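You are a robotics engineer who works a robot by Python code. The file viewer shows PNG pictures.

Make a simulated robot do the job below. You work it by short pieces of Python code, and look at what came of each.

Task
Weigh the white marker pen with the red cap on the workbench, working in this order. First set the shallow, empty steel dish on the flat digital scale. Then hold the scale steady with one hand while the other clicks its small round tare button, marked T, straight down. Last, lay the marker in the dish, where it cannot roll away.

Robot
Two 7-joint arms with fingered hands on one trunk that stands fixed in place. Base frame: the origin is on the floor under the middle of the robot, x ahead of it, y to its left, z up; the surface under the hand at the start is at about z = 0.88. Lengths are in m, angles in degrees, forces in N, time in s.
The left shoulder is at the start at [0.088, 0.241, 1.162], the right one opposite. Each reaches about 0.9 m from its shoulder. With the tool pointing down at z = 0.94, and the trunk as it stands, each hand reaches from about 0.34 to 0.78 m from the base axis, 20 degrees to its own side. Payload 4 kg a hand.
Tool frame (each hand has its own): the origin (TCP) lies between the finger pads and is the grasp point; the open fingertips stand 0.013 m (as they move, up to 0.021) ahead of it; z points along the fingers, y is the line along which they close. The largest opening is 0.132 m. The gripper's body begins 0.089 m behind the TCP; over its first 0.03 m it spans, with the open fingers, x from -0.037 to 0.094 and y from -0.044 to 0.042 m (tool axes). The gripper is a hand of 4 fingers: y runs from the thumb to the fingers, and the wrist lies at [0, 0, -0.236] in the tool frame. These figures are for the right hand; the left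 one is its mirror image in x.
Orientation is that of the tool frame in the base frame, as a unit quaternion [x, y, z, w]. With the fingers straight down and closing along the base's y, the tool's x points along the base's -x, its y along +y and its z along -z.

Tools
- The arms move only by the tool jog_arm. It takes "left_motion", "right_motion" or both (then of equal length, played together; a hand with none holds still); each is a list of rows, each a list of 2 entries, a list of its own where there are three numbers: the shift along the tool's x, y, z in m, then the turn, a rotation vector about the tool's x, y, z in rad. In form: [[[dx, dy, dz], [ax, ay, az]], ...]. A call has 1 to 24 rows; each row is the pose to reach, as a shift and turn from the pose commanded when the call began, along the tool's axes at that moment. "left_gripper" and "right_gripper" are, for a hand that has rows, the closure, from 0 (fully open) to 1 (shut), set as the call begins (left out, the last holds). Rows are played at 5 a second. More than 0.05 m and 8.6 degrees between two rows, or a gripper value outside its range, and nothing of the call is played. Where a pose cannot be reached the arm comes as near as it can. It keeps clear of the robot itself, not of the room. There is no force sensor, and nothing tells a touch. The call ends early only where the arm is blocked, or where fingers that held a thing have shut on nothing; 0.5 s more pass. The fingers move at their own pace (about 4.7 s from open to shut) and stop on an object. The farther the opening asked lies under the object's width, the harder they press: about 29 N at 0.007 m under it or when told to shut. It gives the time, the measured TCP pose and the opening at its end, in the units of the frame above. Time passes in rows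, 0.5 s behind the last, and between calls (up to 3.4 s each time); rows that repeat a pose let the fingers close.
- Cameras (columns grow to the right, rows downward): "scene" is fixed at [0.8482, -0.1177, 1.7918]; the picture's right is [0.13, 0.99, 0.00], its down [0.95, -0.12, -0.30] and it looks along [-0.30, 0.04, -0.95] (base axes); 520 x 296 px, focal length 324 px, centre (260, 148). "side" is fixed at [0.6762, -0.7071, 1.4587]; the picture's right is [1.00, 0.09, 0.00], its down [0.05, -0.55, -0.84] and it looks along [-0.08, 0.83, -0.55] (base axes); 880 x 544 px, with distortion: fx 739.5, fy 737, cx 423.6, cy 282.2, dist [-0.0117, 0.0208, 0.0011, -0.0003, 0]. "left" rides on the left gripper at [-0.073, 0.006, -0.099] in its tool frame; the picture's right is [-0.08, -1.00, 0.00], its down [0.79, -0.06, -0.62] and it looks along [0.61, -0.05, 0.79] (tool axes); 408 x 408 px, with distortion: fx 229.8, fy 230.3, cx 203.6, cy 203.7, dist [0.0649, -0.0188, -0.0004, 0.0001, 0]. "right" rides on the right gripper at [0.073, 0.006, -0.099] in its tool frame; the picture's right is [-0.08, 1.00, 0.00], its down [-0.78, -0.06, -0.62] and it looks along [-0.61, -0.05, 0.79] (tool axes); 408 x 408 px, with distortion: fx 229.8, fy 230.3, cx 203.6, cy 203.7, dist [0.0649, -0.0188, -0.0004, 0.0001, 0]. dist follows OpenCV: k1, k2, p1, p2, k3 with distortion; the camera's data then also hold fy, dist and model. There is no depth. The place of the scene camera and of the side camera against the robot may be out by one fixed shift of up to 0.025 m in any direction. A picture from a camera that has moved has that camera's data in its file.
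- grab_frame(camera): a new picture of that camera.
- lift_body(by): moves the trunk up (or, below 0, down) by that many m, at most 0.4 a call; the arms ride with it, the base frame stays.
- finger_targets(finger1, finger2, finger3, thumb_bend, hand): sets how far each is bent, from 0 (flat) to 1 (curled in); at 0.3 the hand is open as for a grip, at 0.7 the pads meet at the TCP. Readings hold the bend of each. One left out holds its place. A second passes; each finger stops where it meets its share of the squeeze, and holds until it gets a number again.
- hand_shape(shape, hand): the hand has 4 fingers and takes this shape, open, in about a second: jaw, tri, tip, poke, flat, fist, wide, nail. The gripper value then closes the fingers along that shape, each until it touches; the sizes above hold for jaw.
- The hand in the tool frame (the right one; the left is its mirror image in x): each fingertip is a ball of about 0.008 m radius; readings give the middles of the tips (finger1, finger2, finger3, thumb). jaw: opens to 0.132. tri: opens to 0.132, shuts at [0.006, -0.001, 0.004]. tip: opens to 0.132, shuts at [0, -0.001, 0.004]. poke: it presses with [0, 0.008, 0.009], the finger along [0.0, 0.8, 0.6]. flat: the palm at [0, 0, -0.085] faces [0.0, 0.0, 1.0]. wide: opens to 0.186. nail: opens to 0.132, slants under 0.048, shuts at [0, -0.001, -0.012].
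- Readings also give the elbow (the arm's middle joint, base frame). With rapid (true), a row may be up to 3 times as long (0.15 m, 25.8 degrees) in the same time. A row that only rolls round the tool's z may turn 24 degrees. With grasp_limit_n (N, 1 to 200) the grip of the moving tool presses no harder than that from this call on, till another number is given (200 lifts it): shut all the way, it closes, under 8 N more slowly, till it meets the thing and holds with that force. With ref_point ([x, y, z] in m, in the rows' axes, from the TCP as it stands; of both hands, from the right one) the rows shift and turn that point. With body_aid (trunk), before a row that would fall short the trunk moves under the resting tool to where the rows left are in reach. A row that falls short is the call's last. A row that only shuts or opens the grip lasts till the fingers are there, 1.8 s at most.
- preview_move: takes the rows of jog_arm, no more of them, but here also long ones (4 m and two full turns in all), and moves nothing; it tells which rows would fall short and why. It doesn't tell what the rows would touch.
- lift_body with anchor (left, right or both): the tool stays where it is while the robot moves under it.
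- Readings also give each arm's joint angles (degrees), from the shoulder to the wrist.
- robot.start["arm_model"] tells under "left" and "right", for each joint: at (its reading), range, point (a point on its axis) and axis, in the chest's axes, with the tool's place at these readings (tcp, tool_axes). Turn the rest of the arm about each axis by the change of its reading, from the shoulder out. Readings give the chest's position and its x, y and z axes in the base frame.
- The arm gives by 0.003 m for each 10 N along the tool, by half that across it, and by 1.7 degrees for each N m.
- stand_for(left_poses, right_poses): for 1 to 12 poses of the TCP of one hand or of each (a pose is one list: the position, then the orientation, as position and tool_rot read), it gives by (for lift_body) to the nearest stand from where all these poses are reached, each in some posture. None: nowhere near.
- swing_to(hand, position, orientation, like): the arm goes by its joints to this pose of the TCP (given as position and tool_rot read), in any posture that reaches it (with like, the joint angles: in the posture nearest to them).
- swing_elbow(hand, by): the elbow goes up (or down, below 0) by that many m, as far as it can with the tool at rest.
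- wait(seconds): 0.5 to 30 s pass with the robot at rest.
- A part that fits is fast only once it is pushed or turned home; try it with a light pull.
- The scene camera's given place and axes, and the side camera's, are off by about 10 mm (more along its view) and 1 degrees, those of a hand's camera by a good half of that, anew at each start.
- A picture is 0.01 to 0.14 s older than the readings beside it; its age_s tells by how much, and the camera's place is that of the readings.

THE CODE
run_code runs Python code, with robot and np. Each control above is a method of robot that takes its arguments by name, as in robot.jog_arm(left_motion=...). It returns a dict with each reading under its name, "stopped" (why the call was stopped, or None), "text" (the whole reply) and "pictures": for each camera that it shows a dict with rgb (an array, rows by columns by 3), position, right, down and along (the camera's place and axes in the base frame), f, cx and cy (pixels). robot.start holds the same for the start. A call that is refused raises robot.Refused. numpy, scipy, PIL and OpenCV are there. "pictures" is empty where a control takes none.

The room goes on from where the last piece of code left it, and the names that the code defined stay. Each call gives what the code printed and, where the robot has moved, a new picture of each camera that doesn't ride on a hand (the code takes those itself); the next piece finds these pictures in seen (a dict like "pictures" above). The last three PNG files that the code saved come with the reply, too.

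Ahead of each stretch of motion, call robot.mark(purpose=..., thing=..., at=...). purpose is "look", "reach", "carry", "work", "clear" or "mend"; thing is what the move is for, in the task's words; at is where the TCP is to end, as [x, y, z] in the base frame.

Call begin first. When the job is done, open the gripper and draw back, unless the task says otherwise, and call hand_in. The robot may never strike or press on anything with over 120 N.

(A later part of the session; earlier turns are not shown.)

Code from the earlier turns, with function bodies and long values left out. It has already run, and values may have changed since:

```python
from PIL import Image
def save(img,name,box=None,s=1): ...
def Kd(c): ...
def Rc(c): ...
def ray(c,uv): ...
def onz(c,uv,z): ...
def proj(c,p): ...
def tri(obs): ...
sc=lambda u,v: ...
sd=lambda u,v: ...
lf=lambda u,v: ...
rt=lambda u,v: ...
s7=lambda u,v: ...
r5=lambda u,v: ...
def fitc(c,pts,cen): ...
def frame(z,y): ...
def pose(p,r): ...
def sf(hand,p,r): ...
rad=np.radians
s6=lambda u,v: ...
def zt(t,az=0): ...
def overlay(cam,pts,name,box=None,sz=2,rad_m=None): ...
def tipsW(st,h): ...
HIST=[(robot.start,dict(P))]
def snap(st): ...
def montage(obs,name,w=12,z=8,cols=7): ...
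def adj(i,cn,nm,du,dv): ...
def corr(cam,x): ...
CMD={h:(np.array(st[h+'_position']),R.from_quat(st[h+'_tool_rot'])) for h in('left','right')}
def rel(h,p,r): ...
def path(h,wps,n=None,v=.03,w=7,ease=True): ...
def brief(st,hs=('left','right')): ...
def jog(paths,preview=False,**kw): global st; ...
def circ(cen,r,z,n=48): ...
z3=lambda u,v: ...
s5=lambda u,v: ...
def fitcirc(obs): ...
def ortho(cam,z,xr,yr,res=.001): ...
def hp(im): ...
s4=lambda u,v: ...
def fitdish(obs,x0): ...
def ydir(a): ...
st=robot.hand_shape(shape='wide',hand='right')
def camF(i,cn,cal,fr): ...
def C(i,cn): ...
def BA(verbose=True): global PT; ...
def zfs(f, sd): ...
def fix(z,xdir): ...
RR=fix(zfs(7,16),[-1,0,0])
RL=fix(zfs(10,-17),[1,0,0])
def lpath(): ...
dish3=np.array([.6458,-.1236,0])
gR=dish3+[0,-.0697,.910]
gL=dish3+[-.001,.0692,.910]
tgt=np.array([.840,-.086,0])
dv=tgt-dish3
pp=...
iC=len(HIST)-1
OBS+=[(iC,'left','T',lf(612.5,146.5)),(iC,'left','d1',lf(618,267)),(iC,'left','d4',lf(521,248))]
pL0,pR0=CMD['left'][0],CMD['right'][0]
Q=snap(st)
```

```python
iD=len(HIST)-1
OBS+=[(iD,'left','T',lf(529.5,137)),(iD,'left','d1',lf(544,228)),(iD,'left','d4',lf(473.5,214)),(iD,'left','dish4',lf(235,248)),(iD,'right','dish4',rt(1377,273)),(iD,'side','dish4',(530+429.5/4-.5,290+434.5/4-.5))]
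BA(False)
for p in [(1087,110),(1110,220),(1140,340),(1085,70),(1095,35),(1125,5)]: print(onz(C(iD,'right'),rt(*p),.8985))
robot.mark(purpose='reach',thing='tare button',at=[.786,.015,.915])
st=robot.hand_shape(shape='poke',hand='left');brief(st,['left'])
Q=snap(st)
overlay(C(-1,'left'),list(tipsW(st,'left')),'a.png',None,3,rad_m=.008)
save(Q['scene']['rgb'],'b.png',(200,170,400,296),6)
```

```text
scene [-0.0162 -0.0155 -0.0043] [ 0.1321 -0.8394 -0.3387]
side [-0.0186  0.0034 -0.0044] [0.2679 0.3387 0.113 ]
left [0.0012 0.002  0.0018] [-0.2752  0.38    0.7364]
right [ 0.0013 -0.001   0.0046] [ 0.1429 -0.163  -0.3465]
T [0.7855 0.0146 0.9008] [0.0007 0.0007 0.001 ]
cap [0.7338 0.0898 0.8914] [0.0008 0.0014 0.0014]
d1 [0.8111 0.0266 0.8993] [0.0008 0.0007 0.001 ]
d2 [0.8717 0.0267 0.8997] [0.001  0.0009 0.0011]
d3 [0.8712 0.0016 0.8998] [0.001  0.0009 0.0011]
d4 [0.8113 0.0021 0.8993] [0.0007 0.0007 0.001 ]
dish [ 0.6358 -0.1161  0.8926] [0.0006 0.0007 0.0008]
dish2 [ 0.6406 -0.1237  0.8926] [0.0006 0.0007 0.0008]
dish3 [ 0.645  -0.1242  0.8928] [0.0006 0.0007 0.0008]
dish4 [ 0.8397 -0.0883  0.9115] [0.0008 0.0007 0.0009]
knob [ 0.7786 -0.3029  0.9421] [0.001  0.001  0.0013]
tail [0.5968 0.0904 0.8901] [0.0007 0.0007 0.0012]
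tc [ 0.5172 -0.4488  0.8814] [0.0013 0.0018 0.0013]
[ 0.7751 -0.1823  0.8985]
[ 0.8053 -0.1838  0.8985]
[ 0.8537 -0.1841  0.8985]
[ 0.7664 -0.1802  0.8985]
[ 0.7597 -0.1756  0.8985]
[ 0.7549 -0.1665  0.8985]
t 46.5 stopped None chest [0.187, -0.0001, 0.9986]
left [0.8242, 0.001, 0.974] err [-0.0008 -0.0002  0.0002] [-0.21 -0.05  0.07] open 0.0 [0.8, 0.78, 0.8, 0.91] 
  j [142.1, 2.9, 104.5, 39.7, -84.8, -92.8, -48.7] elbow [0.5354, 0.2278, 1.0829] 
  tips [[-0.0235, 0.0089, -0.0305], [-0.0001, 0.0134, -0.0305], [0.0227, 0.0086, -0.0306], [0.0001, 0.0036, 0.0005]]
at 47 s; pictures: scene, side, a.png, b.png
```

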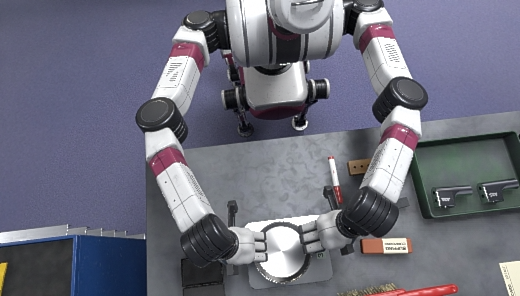

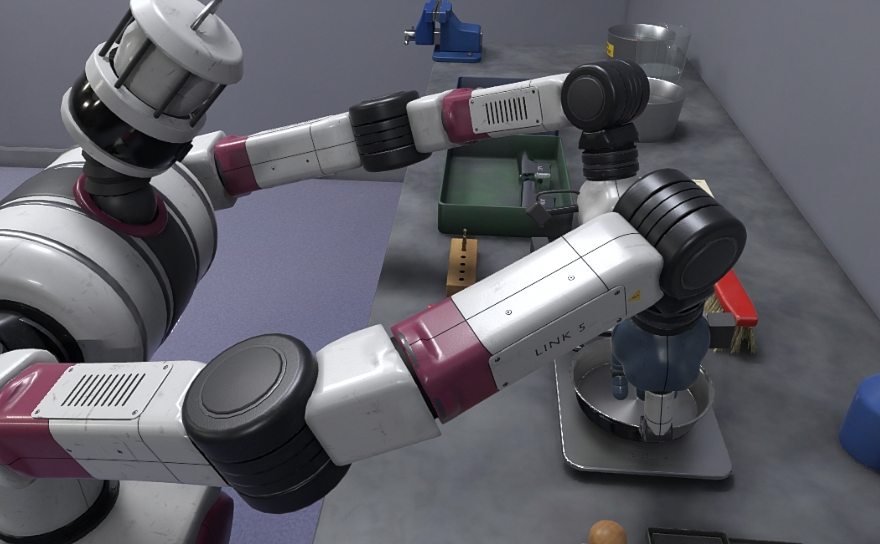

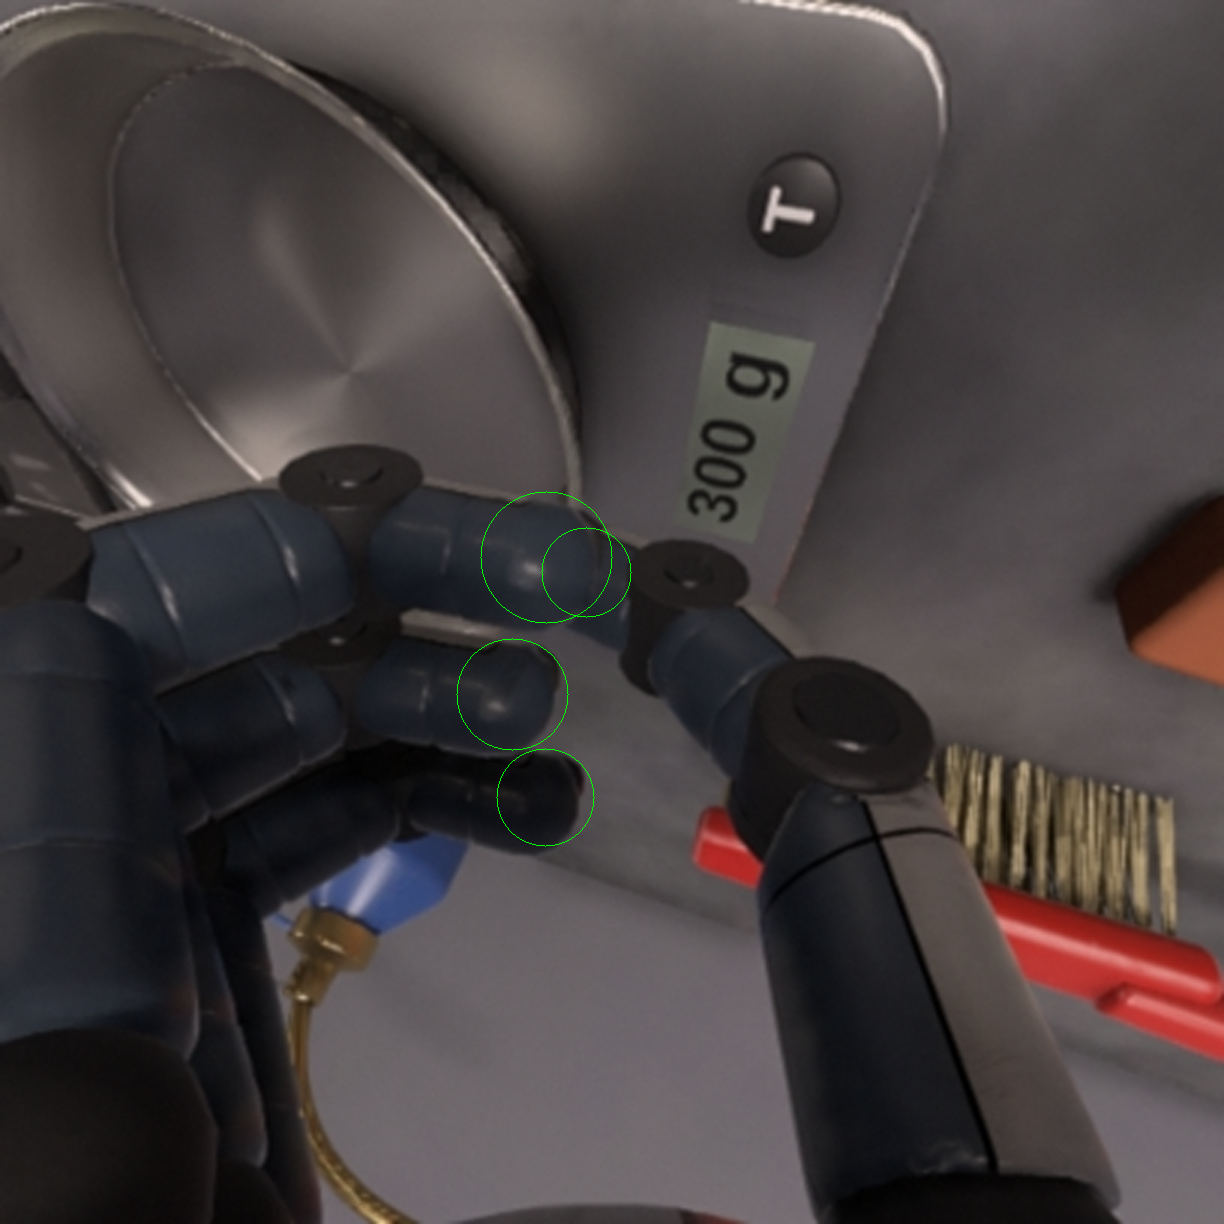

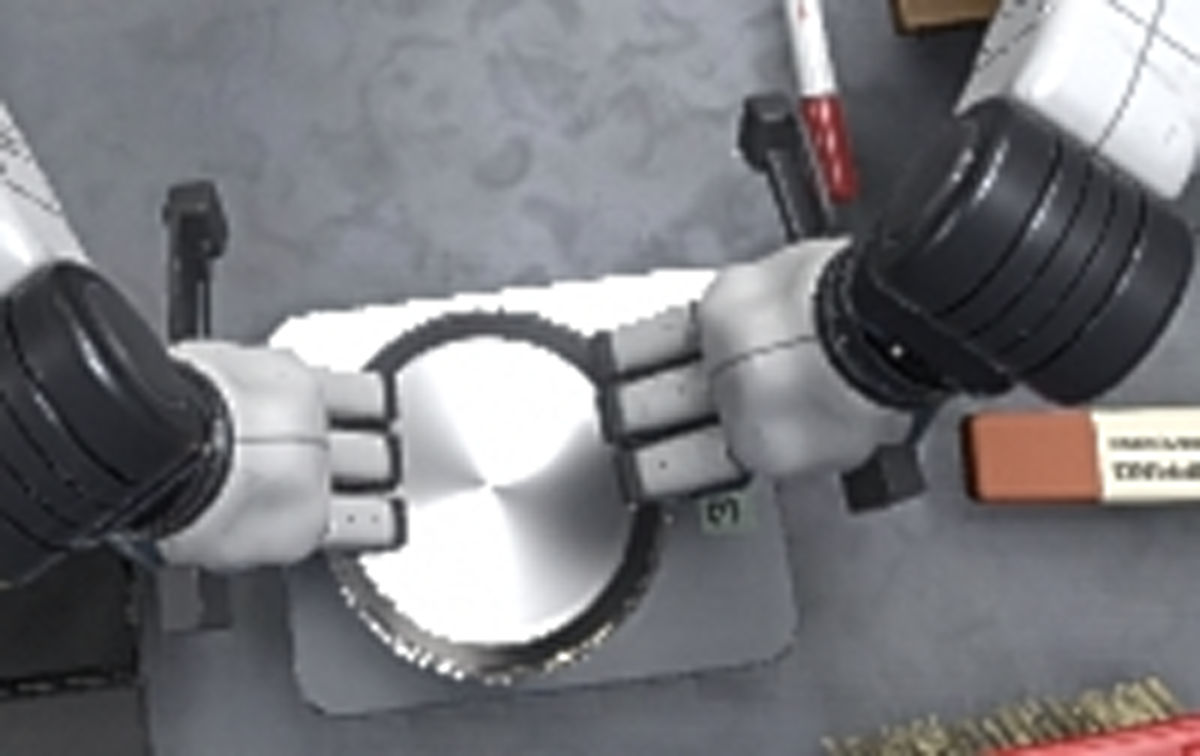

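```python
yv=ydir(-160);xv=np.cross(yv,[0,0,-1])
zv=np.array([0,0,-1])-yv*np.tan(rad(16))+xv*np.tan(rad(7))
RP=fix(zv,xv);cp=np.array([0,.007,.0093])
Tb=np.array([.7857,.0146,.9015])
pT=Tb-RP.apply(cp)
corner=np.array([.755,-.1835,0]);RH=frame([0,0,-1],ydir(135))
pH=corner+.025*ydir(45)+.008*ydir(135)+[0,0,.9015]
print(pT,pH,RP.as_matrix())
d4=PT['dish4'];rimW=np.array(circ(d4,.0765,.941,360))
def clr(p,r,segs):
    best=9
    for a,b,rr in segs:
        for t in np.linspace(0,1,10):
            q=r.apply(np.array(a)*(1-t)+np.array(b)*t)+p;best=min(best,np.linalg.norm(rimW-q,axis=1).min()-rr)
    return round(best,4)
poke=[sg for x in(-.023,0,.023) for sg in[((x,.009,-.0305),(x,.032,-.03),.01),((x,.032,-.03),(x,.057,-.045),.012),((x,.057,-.045),(x,.03,-.09),.012)]]+[((0,.0036,0),(0,-.035,-.04),.013)]
print('left clearance',[clr(pT+[0,0,h],RP,poke) for h in(.03,.02,.01,0,-.005)])
op=[sg for x in(-.023,0,.023) for sg in[((x,.052,.005),(x,.062,-.04),.011),((x,.062,-.04),(x,.03,-.09),.012)]]
print('right clearance',[clr(pH+[0,0,h],RH,op) for h in(.06,.04,.02,0)])
pL=path('left',[(pT+[0,.004,.06],RP),(pT+[0,0,.025],RP)],n=16,w=6,v=.012);pR=path('right',[(pH+[0,0,.062],RH)],n=16)
print([clr(p,r,poke) for p,r in pL])
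jog({'left':pL,'right':pR},preview=True)
jog({'left':[pL[7],pL[-1],(pT,RP)],'right':[pR[7],pR[-1],(pH,RH)]},preview=True)
```

```text
[0.7893 0.0171 0.9123] [ 0.767  -0.1602  0.9015] [[ 0.3093 -0.9033  0.2973]
 [-0.9443 -0.3288 -0.0165]
 [ 0.1127 -0.2756 -0.9546]]
left clearance [np.float64(0.0277), np.float64(0.0222), np.float64(0.0169), np.float64(0.0148), np.float64(0.0152)]
right clearance [np.float64(0.0132), np.float64(0.0082), np.float64(0.0106), np.float64(0.0111)]
[np.float64(0.0233), np.float64(0.0251), np.float64(0.0272), np.float64(0.0293), np.float64(0.0315), np.float64(0.0335), np.float64(0.0353), np.float64(0.037), np.float64(0.0383), np.float64(0.0394), np.float64(0.0401), np.float64(0.0406), np.float64(0.0402), np.float64(0.0344), np.float64(0.0287), np.float64(0.0256)]
16 rows every row is in reach
left fingertips at the last pose, as now bent (base frame): [[0.764, 0.036, 0.961], [0.768, 0.013, 0.962], [0.778, -0.007, 0.966], [0.787, 0.016, 0.936]]
right fingertips at the last pose, as now bent (base frame): [[0.736, -0.162, 0.958], [0.753, -0.146, 0.957], [0.769, -0.13, 0.957], [0.781, -0.174, 0.96]]
3 rows every row is in reach
left fingertips at the last pose, as now bent (base frame): [[0.764, 0.036, 0.936], [0.767, 0.013, 0.937], [0.778, -0.007, 0.941], [0.787, 0.016, 0.911]]
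right fingertips at the last pose, as now bent (base frame): [[0.736, -0.162, 0.895], [0.753, -0.146, 0.895], [0.769, -0.13, 0.895], [0.781, -0.174, 0.897]]
at 47 s; pictures: scene, side
```

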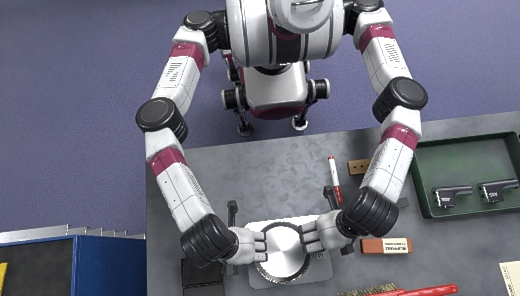

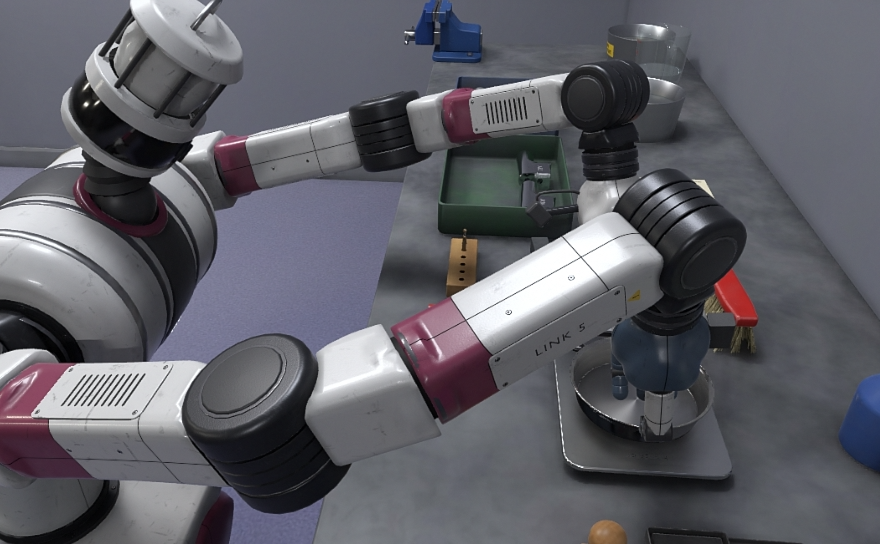

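```python
robot.mark(purpose='reach',thing='digital scale',at=[float(v) for v in pH])
jog({'left':pL,'right':pR},right_gripper=0.38)
Q=snap(st)
edge=[np.array([x,-.1835,.899]) for x in np.arange(.775,.91,.01)]+[np.array([.755,y,.899]) for y in np.arange(-.1635,.02,.01)]
KP=[PT[k] for k in('T','d1','d2','d3','d4')]
Image.fromarray(np.hstack([overlay(C(-1,h),KP+edge+list(rimW[::8]),None,None,2) for h in('left','right')])).save('a.png')
overlay(C(-1,'side'),list(tipsW(st,'left')),'b.png',(480,270,760,500),4,rad_m=.008)
print(tipsW(st,'right'))
```

```text
["left joints allow a turn about the tool's z of: [60.0, -280.0]", "right joints allow a turn about the tool's z of: [270.0, -70.0]"]
t 50.2 stopped None chest [0.1878, -0.0001, 0.9978]
left [0.7892, 0.0172, 0.9362] err [-0.0001  0.0001 -0.0011] [ 0.03 -0.1  -0.19] open 0.0 [0.81, 0.8, 0.81, 0.34] 
  j [142.5, 9.3, 96.7, 66.0, -94.2, -94.1, -104.5] elbow [0.5362, 0.2671, 1.0769] 
  tips [[-0.0235, 0.0109, -0.0332], [0.0002, 0.0118, -0.033], [0.0238, 0.0107, -0.0336], [0.0001, 0.0002, 0.004]]
right [0.768, -0.159, 0.962] err [ 0.001   0.0012 -0.0015] [ 0.12  0.3  -0.08] open 0.1154 [0.35, 0.35, 0.35, 0.35] 
  j [149.0, 19.7, 88.0, 57.3, -75.3, -105.4, -95.7] elbow [0.513, -0.3273, 1.1065] 
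  tips [[0.0236, 0.066, 0.0056], [0.0003, 0.0664, 0.006], [-0.0224, 0.065, 0.0059], [-0.0003, -0.0674, 0.004]]
[[ 0.7047 -0.1289  0.9568]
 [ 0.7209 -0.1122  0.9563]
 [ 0.7379 -0.0971  0.9564]
 [ 0.8158 -0.2065  0.9576]]
at 50 s; pictures: scene, side, a.png, b.png
```

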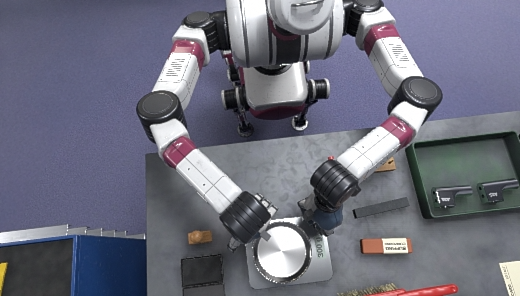

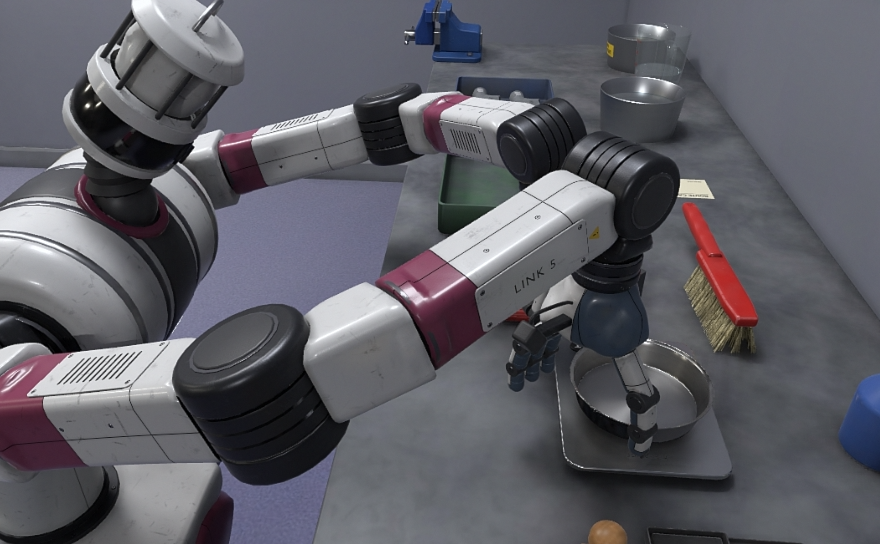

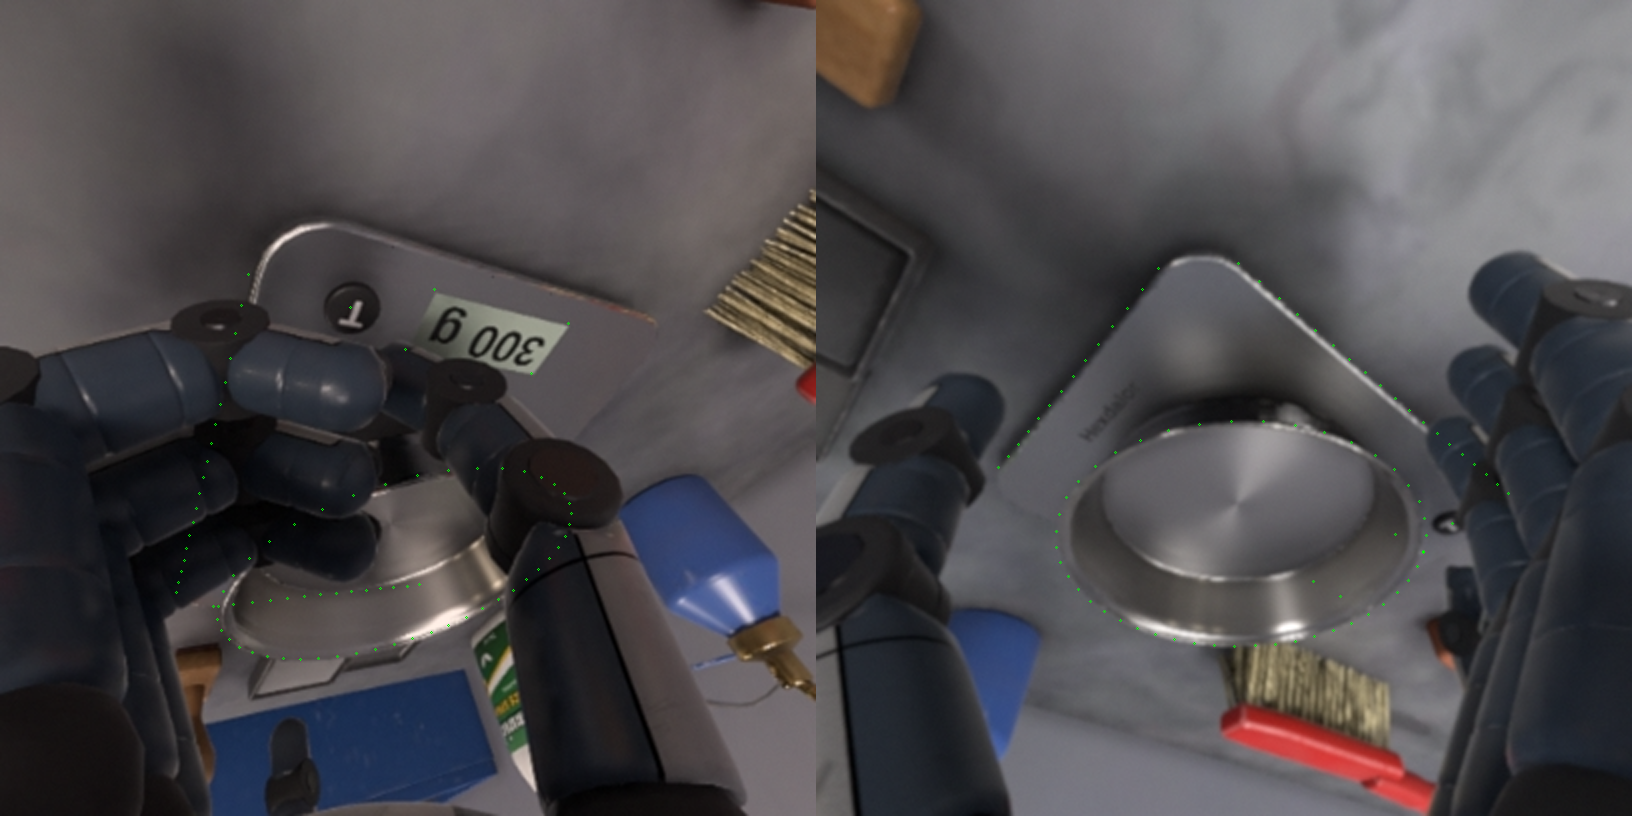

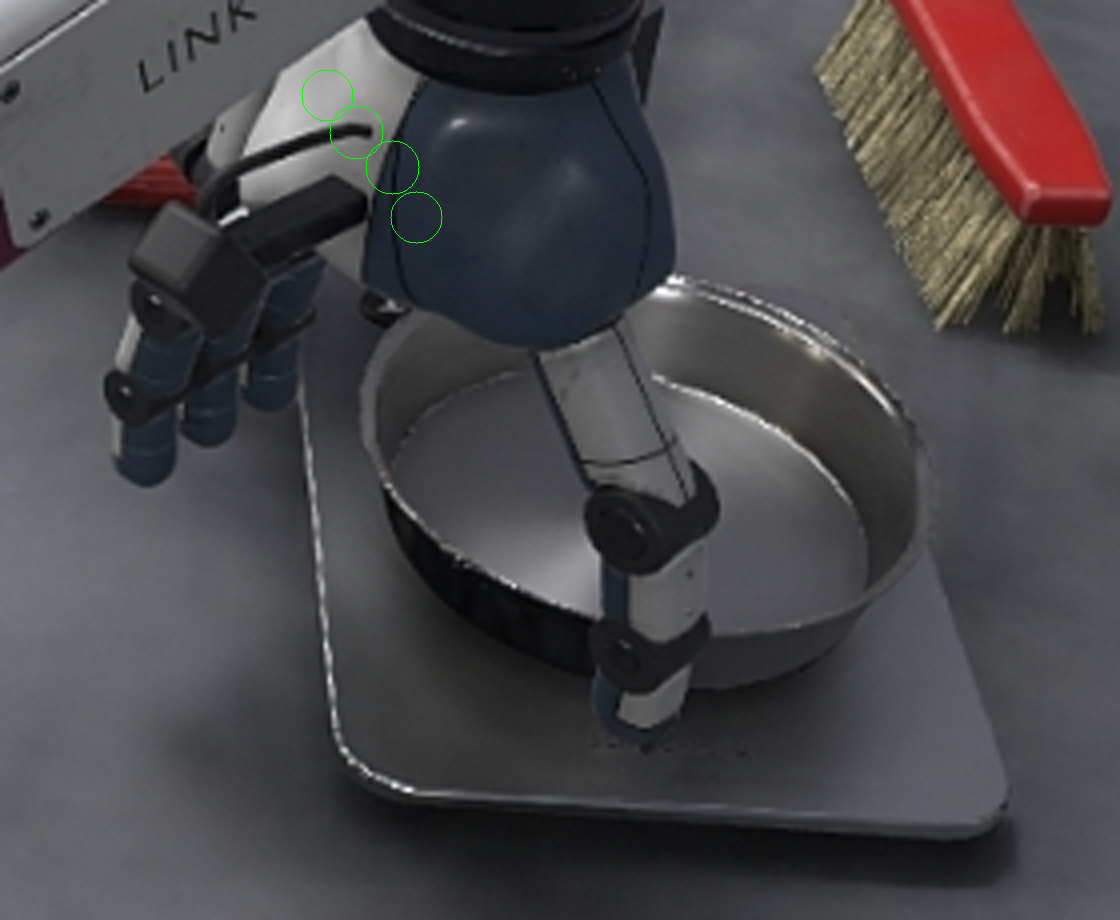

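```python
iE=len(HIST)-1
OBS+=[(iE,'left','T',lf(352.5,307)),(iE,'left','d1',lf(436,292.5)),(iE,'left','d2',lf(569,325.5)),(iE,'left','d3',lf(536,375)),(iE,'right','dish4',rt(1238,510))]
robot.mark(purpose='reach',thing='digital scale',at=[float(v) for v in pH])
jog({'right':path('right',[(pH+[-.001,0,0],RH)],v=.013)})
jog({'right':[CMD['right']]},right_gripper=1.0,grasp_limit_n=6)
Q=snap(st)
def show():
    Image.fromarray(np.hstack([overlay(C(-1,h),KP+edge+list(rimW[::8]),None,None,2) for h in('left','right')])).save('a.png')
    overlay(C(-1,'side'),edge,'b.png',(480,290,760,520),4)
show()
print(tipsW(st,'right'))
```

```text
["right joints allow a turn about the tool's z of: [270.0, -80.0]"]
t 51.7 stopped None chest [0.1879, -0.0001, 0.9978]
right [0.7655, -0.1596, 0.898] err [-0.0005  0.0006 -0.0035] [0.02 0.26 0.03] open 0.1154 [0.35, 0.35, 0.35, 0.35] 
  j [144.9, 23.3, 84.9, 65.4, -75.9, -98.5, -92.4] elbow [0.5163, -0.3476, 1.0837] 
  tips [[0.0236, 0.066, 0.0056], [0.0003, 0.0664, 0.006], [-0.0224, 0.065, 0.0059], [-0.0003, -0.0674, 0.004]]
["right joints allow a turn about the tool's z of: [270.0, -80.0]"]
t 56.6 stopped None chest [0.1878, -0.0003, 0.9978]
right [0.7655, -0.1596, 0.8986] err [-0.0005  0.0006 -0.0029] [0.02 0.26 0.03] open 0.0488 [0.72, 0.6, 0.46, 0.52] 
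  j [145.0, 23.3, 84.9, 65.5, -75.9, -98.5, -92.4] elbow [0.5163, -0.3476, 1.0837] 
  tips [[0.0226, 0.0043, 0.0045], [-0.0002, 0.0246, 0.0052], [-0.0237, 0.0477, 0.0052], [-0.0002, -0.0392, 0.0032]]
[[ 0.7465 -0.1725  0.8942]
 [ 0.7482 -0.1421  0.8935]
 [ 0.7485 -0.1091  0.8935]
 [ 0.7934 -0.1872  0.8953]]
at 57 s; pictures: scene, side, a.png, b.png
```

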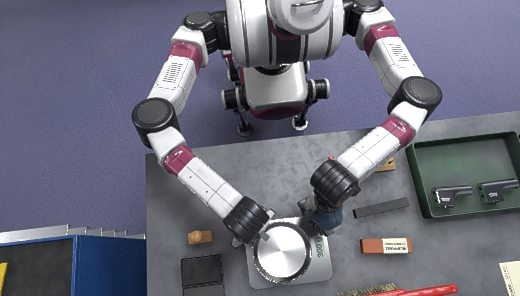

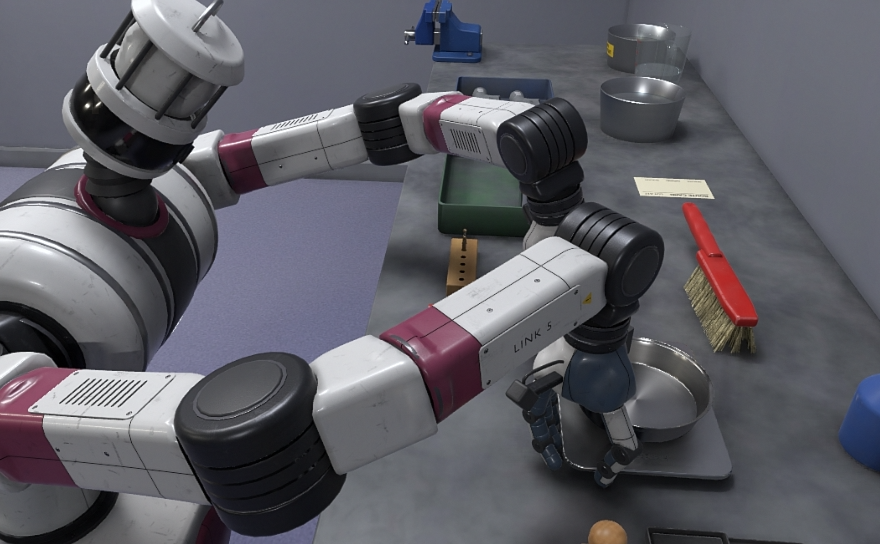

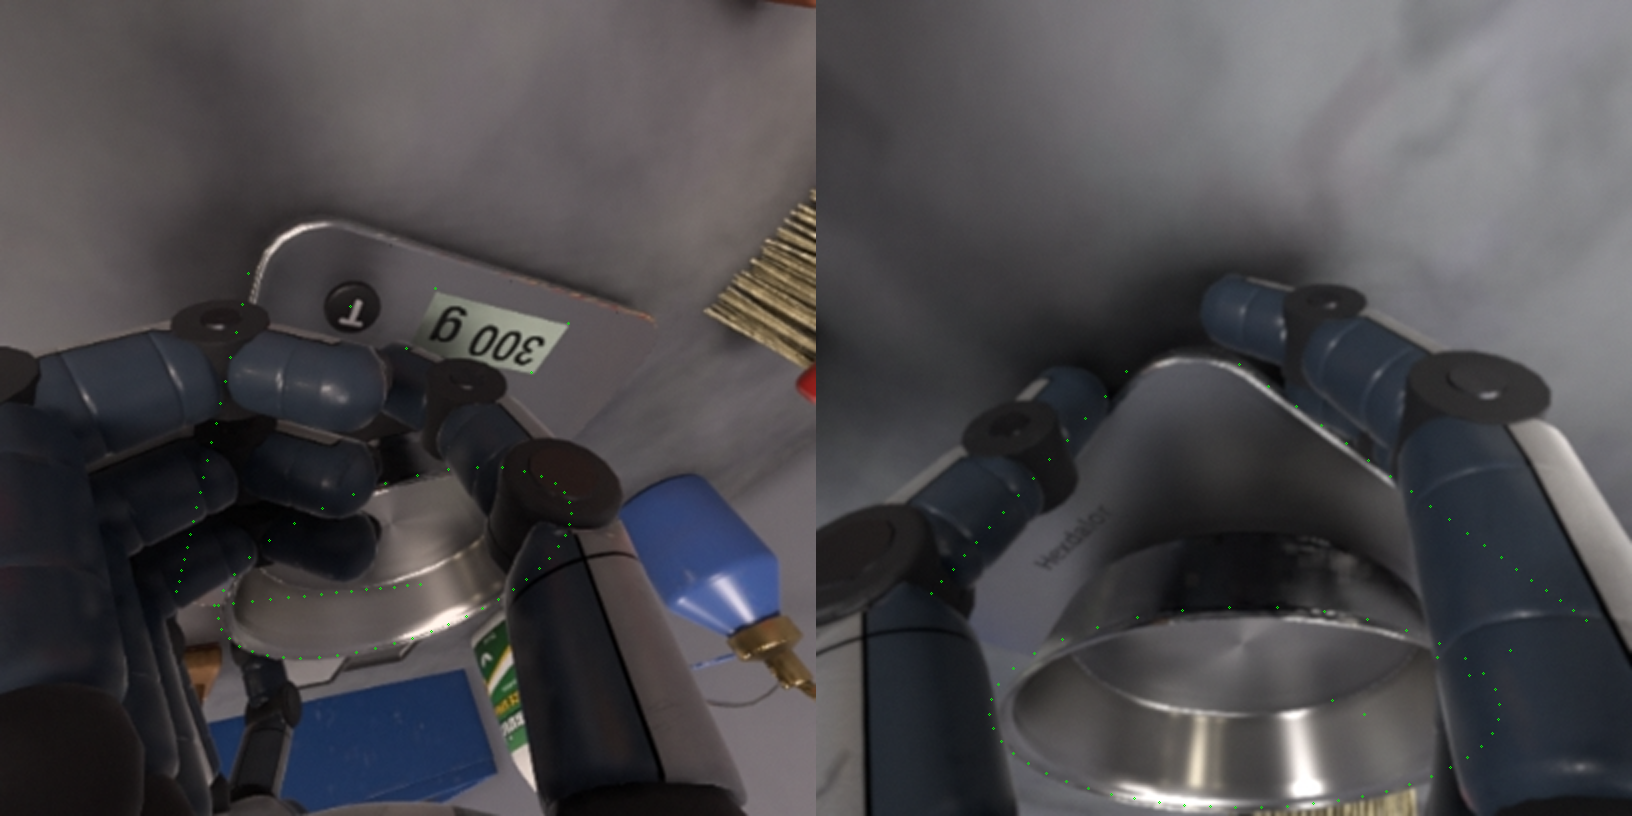

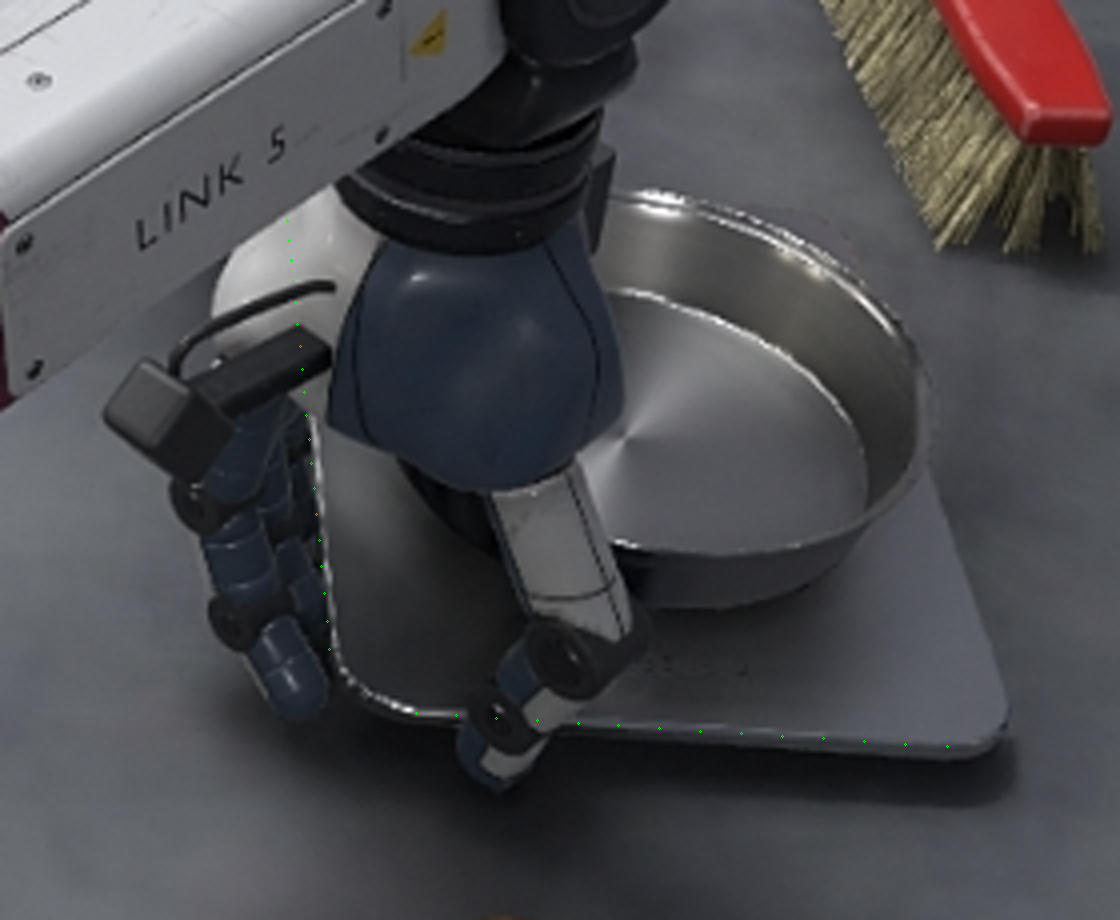

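```python
BA(False)
Tn=onz(C(-1,'left'),lf(353,306.5),.9005);print(Tn)
Tb=np.array([(Tn[0]+PT['T'][0])/2,(Tn[1]+PT['T'][1])/2,.9105])
pT=Tb-RP.apply([0,.001,.004]);print(pT,CMD['left'][0])
robot.mark(purpose='work',thing='tare button',at=[float(v) for v in pT+[0,0,-.004]])
jog({'left':[(pT+[0,0,h],RP) for h in(.02,.013,.007,.003,0,-.002,-.004)]})
Q=snap(st);show()
save(Q['scene']['rgb'],'c.png',(220,190,360,296),6)
print(tipsW(st,'left')[3]);brief(st,['right'])
```

```text
scene [-0.0175 -0.0157 -0.0034] [ 0.1153 -0.7438 -0.32  ]
side [-0.0193  0.0035 -0.0039] [0.2848 0.3896 0.0498]
left [0.0012 0.0021 0.0018] [-0.2752  0.3239  0.733 ]
right [ 0.0014 -0.0013  0.005 ] [ 0.1279 -0.111  -0.2432]
T [0.7857 0.0146 0.9012] [0.0005 0.0005 0.0009]
cap [0.7339 0.0899 0.8918] [0.0008 0.0014 0.0013]
d1 [0.811  0.0263 0.9001] [0.0006 0.0006 0.0009]
d2 [0.8713 0.0264 0.9004] [0.0008 0.0007 0.0009]
d3 [0.8717 0.0017 0.9005] [0.0009 0.0007 0.0009]
d4 [0.8112 0.002  0.9   ] [0.0006 0.0006 0.0009]
dish [ 0.6359 -0.1158  0.8929] [0.0006 0.0007 0.0007]
dish2 [ 0.6407 -0.1235  0.8929] [0.0006 0.0007 0.0008]
dish3 [ 0.6451 -0.1242  0.893 ] [0.0006 0.0007 0.0007]
dish4 [ 0.8397 -0.0881  0.9123] [0.0007 0.0007 0.0009]
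knob [ 0.7786 -0.3025  0.9422] [0.0009 0.0009 0.0012]
tail [0.5969 0.0906 0.8903] [0.0007 0.0007 0.0012]
tc [ 0.5173 -0.4477  0.8817] [0.0012 0.0017 0.0013]
[0.7865 0.0143 0.9005]
[0.7858 0.0149 0.9146] [0.7893 0.0171 0.9373]
["left joints allow a turn about the tool's z of: [70.0, -280.0]"]
t 58.5 stopped None chest [0.1866, -0.0004, 0.998]
left [0.7843, 0.0136, 0.915] err [-0.0015 -0.0013  0.0044] [ 0.09 -0.17  0.08] open 0.0 [0.81, 0.8, 0.81, 0.34] 
  j [141.0, 10.5, 95.0, 69.6, -94.7, -91.9, -102.0] elbow [0.5349, 0.2737, 1.0725] 
  tips [[-0.0235, 0.0109, -0.0332], [0.0002, 0.0118, -0.033], [0.0238, 0.0107, -0.0336], [0.0004, -0.0011, 0.0037]]
[0.7865 0.0135 0.9118]
t 58.5 stopped None chest [0.1866, -0.0004, 0.998]
right [0.7653, -0.1613, 0.8989] err [-0.0007 -0.0011 -0.0026] [ 0.12  0.3  -0.33] open 0.0469 [0.72, 0.6, 0.46, 0.52] 
  j [144.9, 23.4, 84.9, 65.6, -75.9, -98.5, -92.3] elbow [0.5181, -0.3476, 1.0831] 
  tips [[0.0231, 0.003, 0.0047], [0.0, 0.0242, 0.0048], [-0.023, 0.0469, 0.0056], [0.0006, -0.0379, 0.0021]]
at 59 s; pictures: scene, side, a.png, b.png, c.png
```

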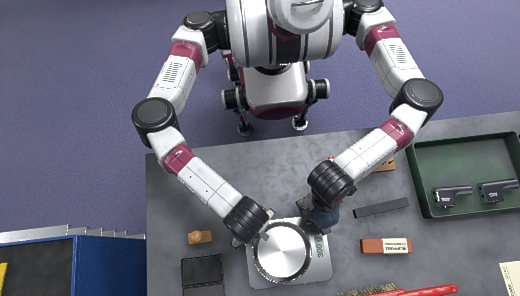

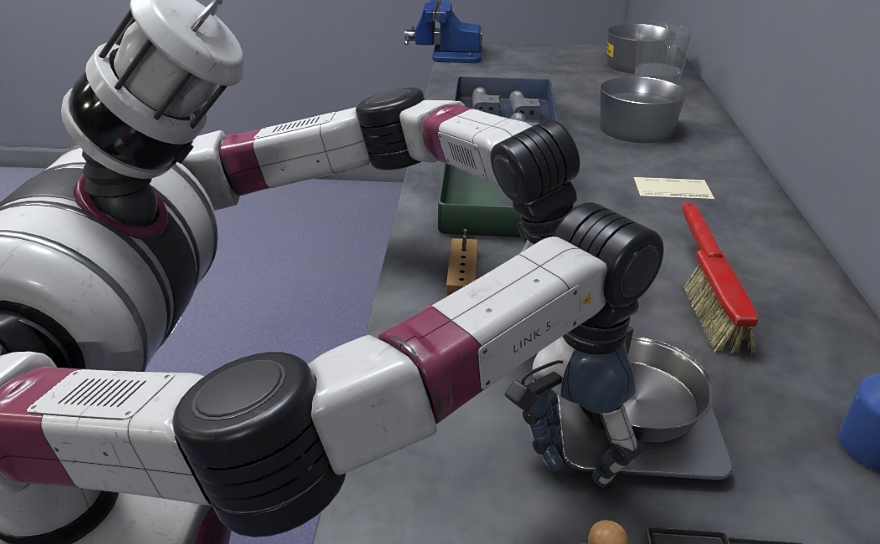

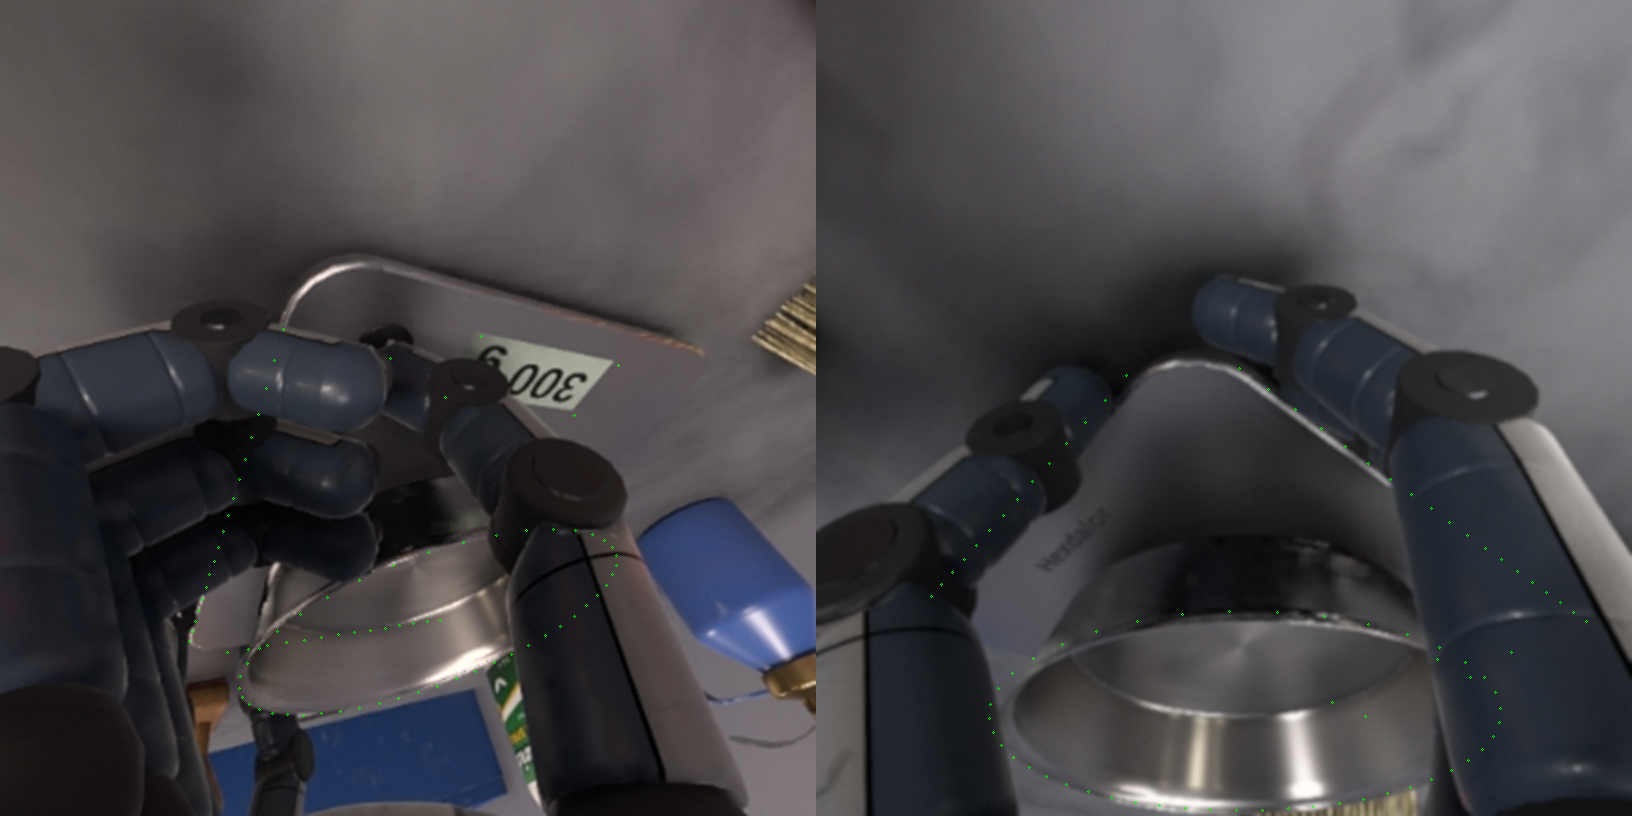

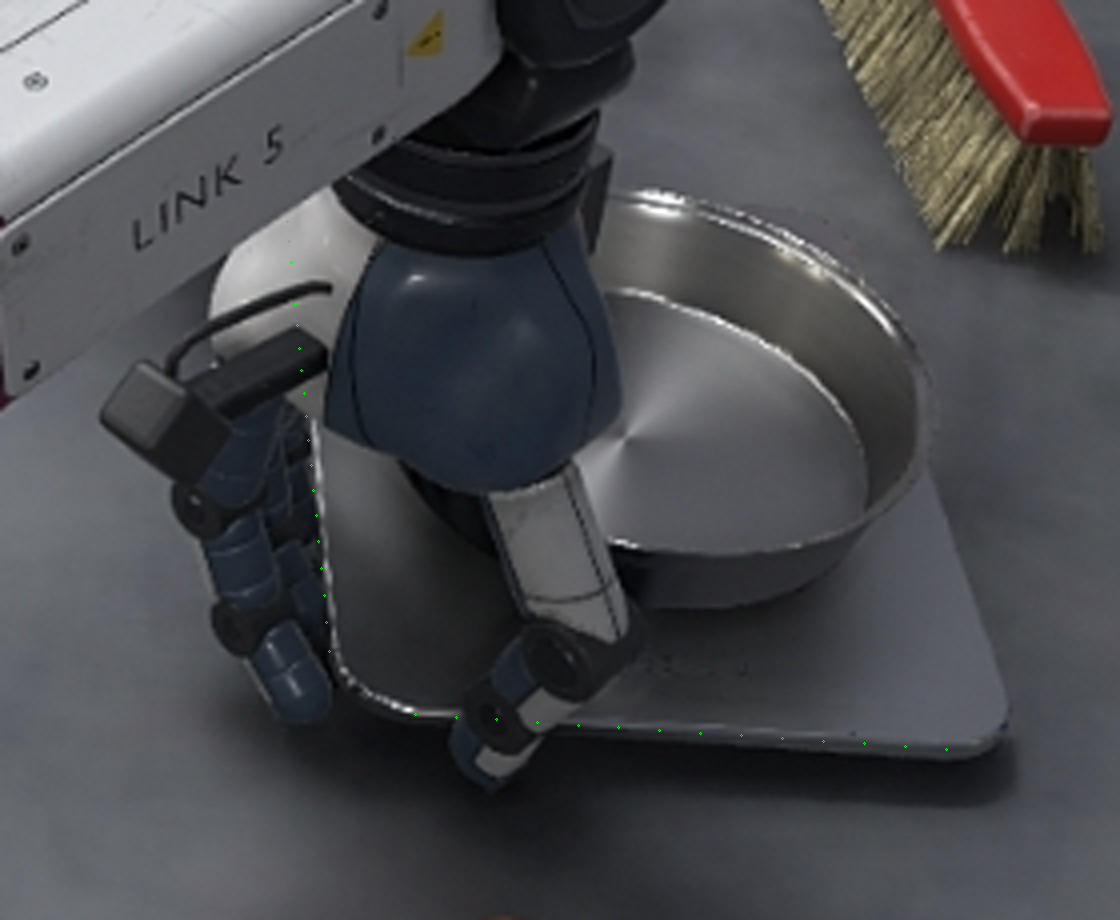

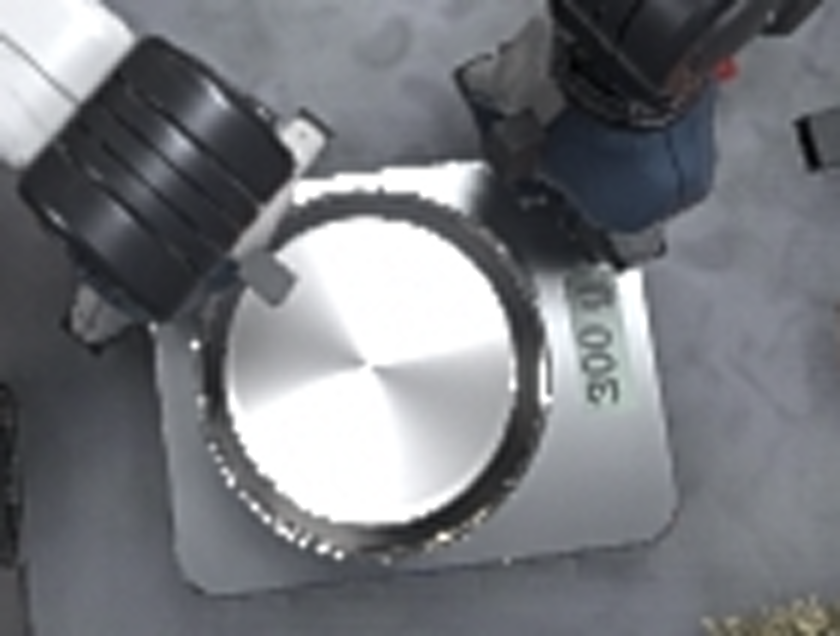

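```python
robot.mark(purpose='clear',thing='tare button',at=[float(v) for v in pT+[0,0,.03]])
jog({'left':[(pT+[0,0,h],RP) for h in(0.002,.01,.02,.03)]})
Q=snap(st);show()
brief(st,['right'])
```

```text
["left joints allow a turn about the tool's z of: [60.0, -280.0]"]
t 59.8 stopped None chest [0.1866, -0.0003, 0.9984]
left [0.7844, 0.014, 0.9443] err [-0.0014 -0.0009 -0.0003] [ 0.03 -0.1  -0.19] open 0.0 [0.81, 0.8, 0.81, 0.34] 
  j [143.0, 9.2, 97.2, 66.1, -93.8, -94.9, -104.2] elbow [0.5337, 0.268, 1.0829] 
  tips [[-0.0235, 0.0109, -0.0332], [0.0002, 0.0118, -0.033], [0.0238, 0.0107, -0.0336], [0.0002, 0.0003, 0.0036]]
t 59.8 stopped None chest [0.1866, -0.0003, 0.9984]
right [0.7649, -0.1597, 0.8988] err [-0.0011  0.0005 -0.0027] [ 0.02  0.26 -0.08] open 0.0445 [0.73, 0.61, 0.47, 0.53] 
  j [144.0, 23.4, 86.5, 65.6, -77.1, -99.3, -92.2] elbow [0.5166, -0.3509, 1.0782] 
  tips [[0.0232, 0.0026, 0.0039], [-0.0005, 0.0231, 0.0047], [-0.023, 0.0469, 0.0056], [0.0001, -0.037, 0.0033]]
at 60 s; pictures: scene, side, a.png, b.png
```

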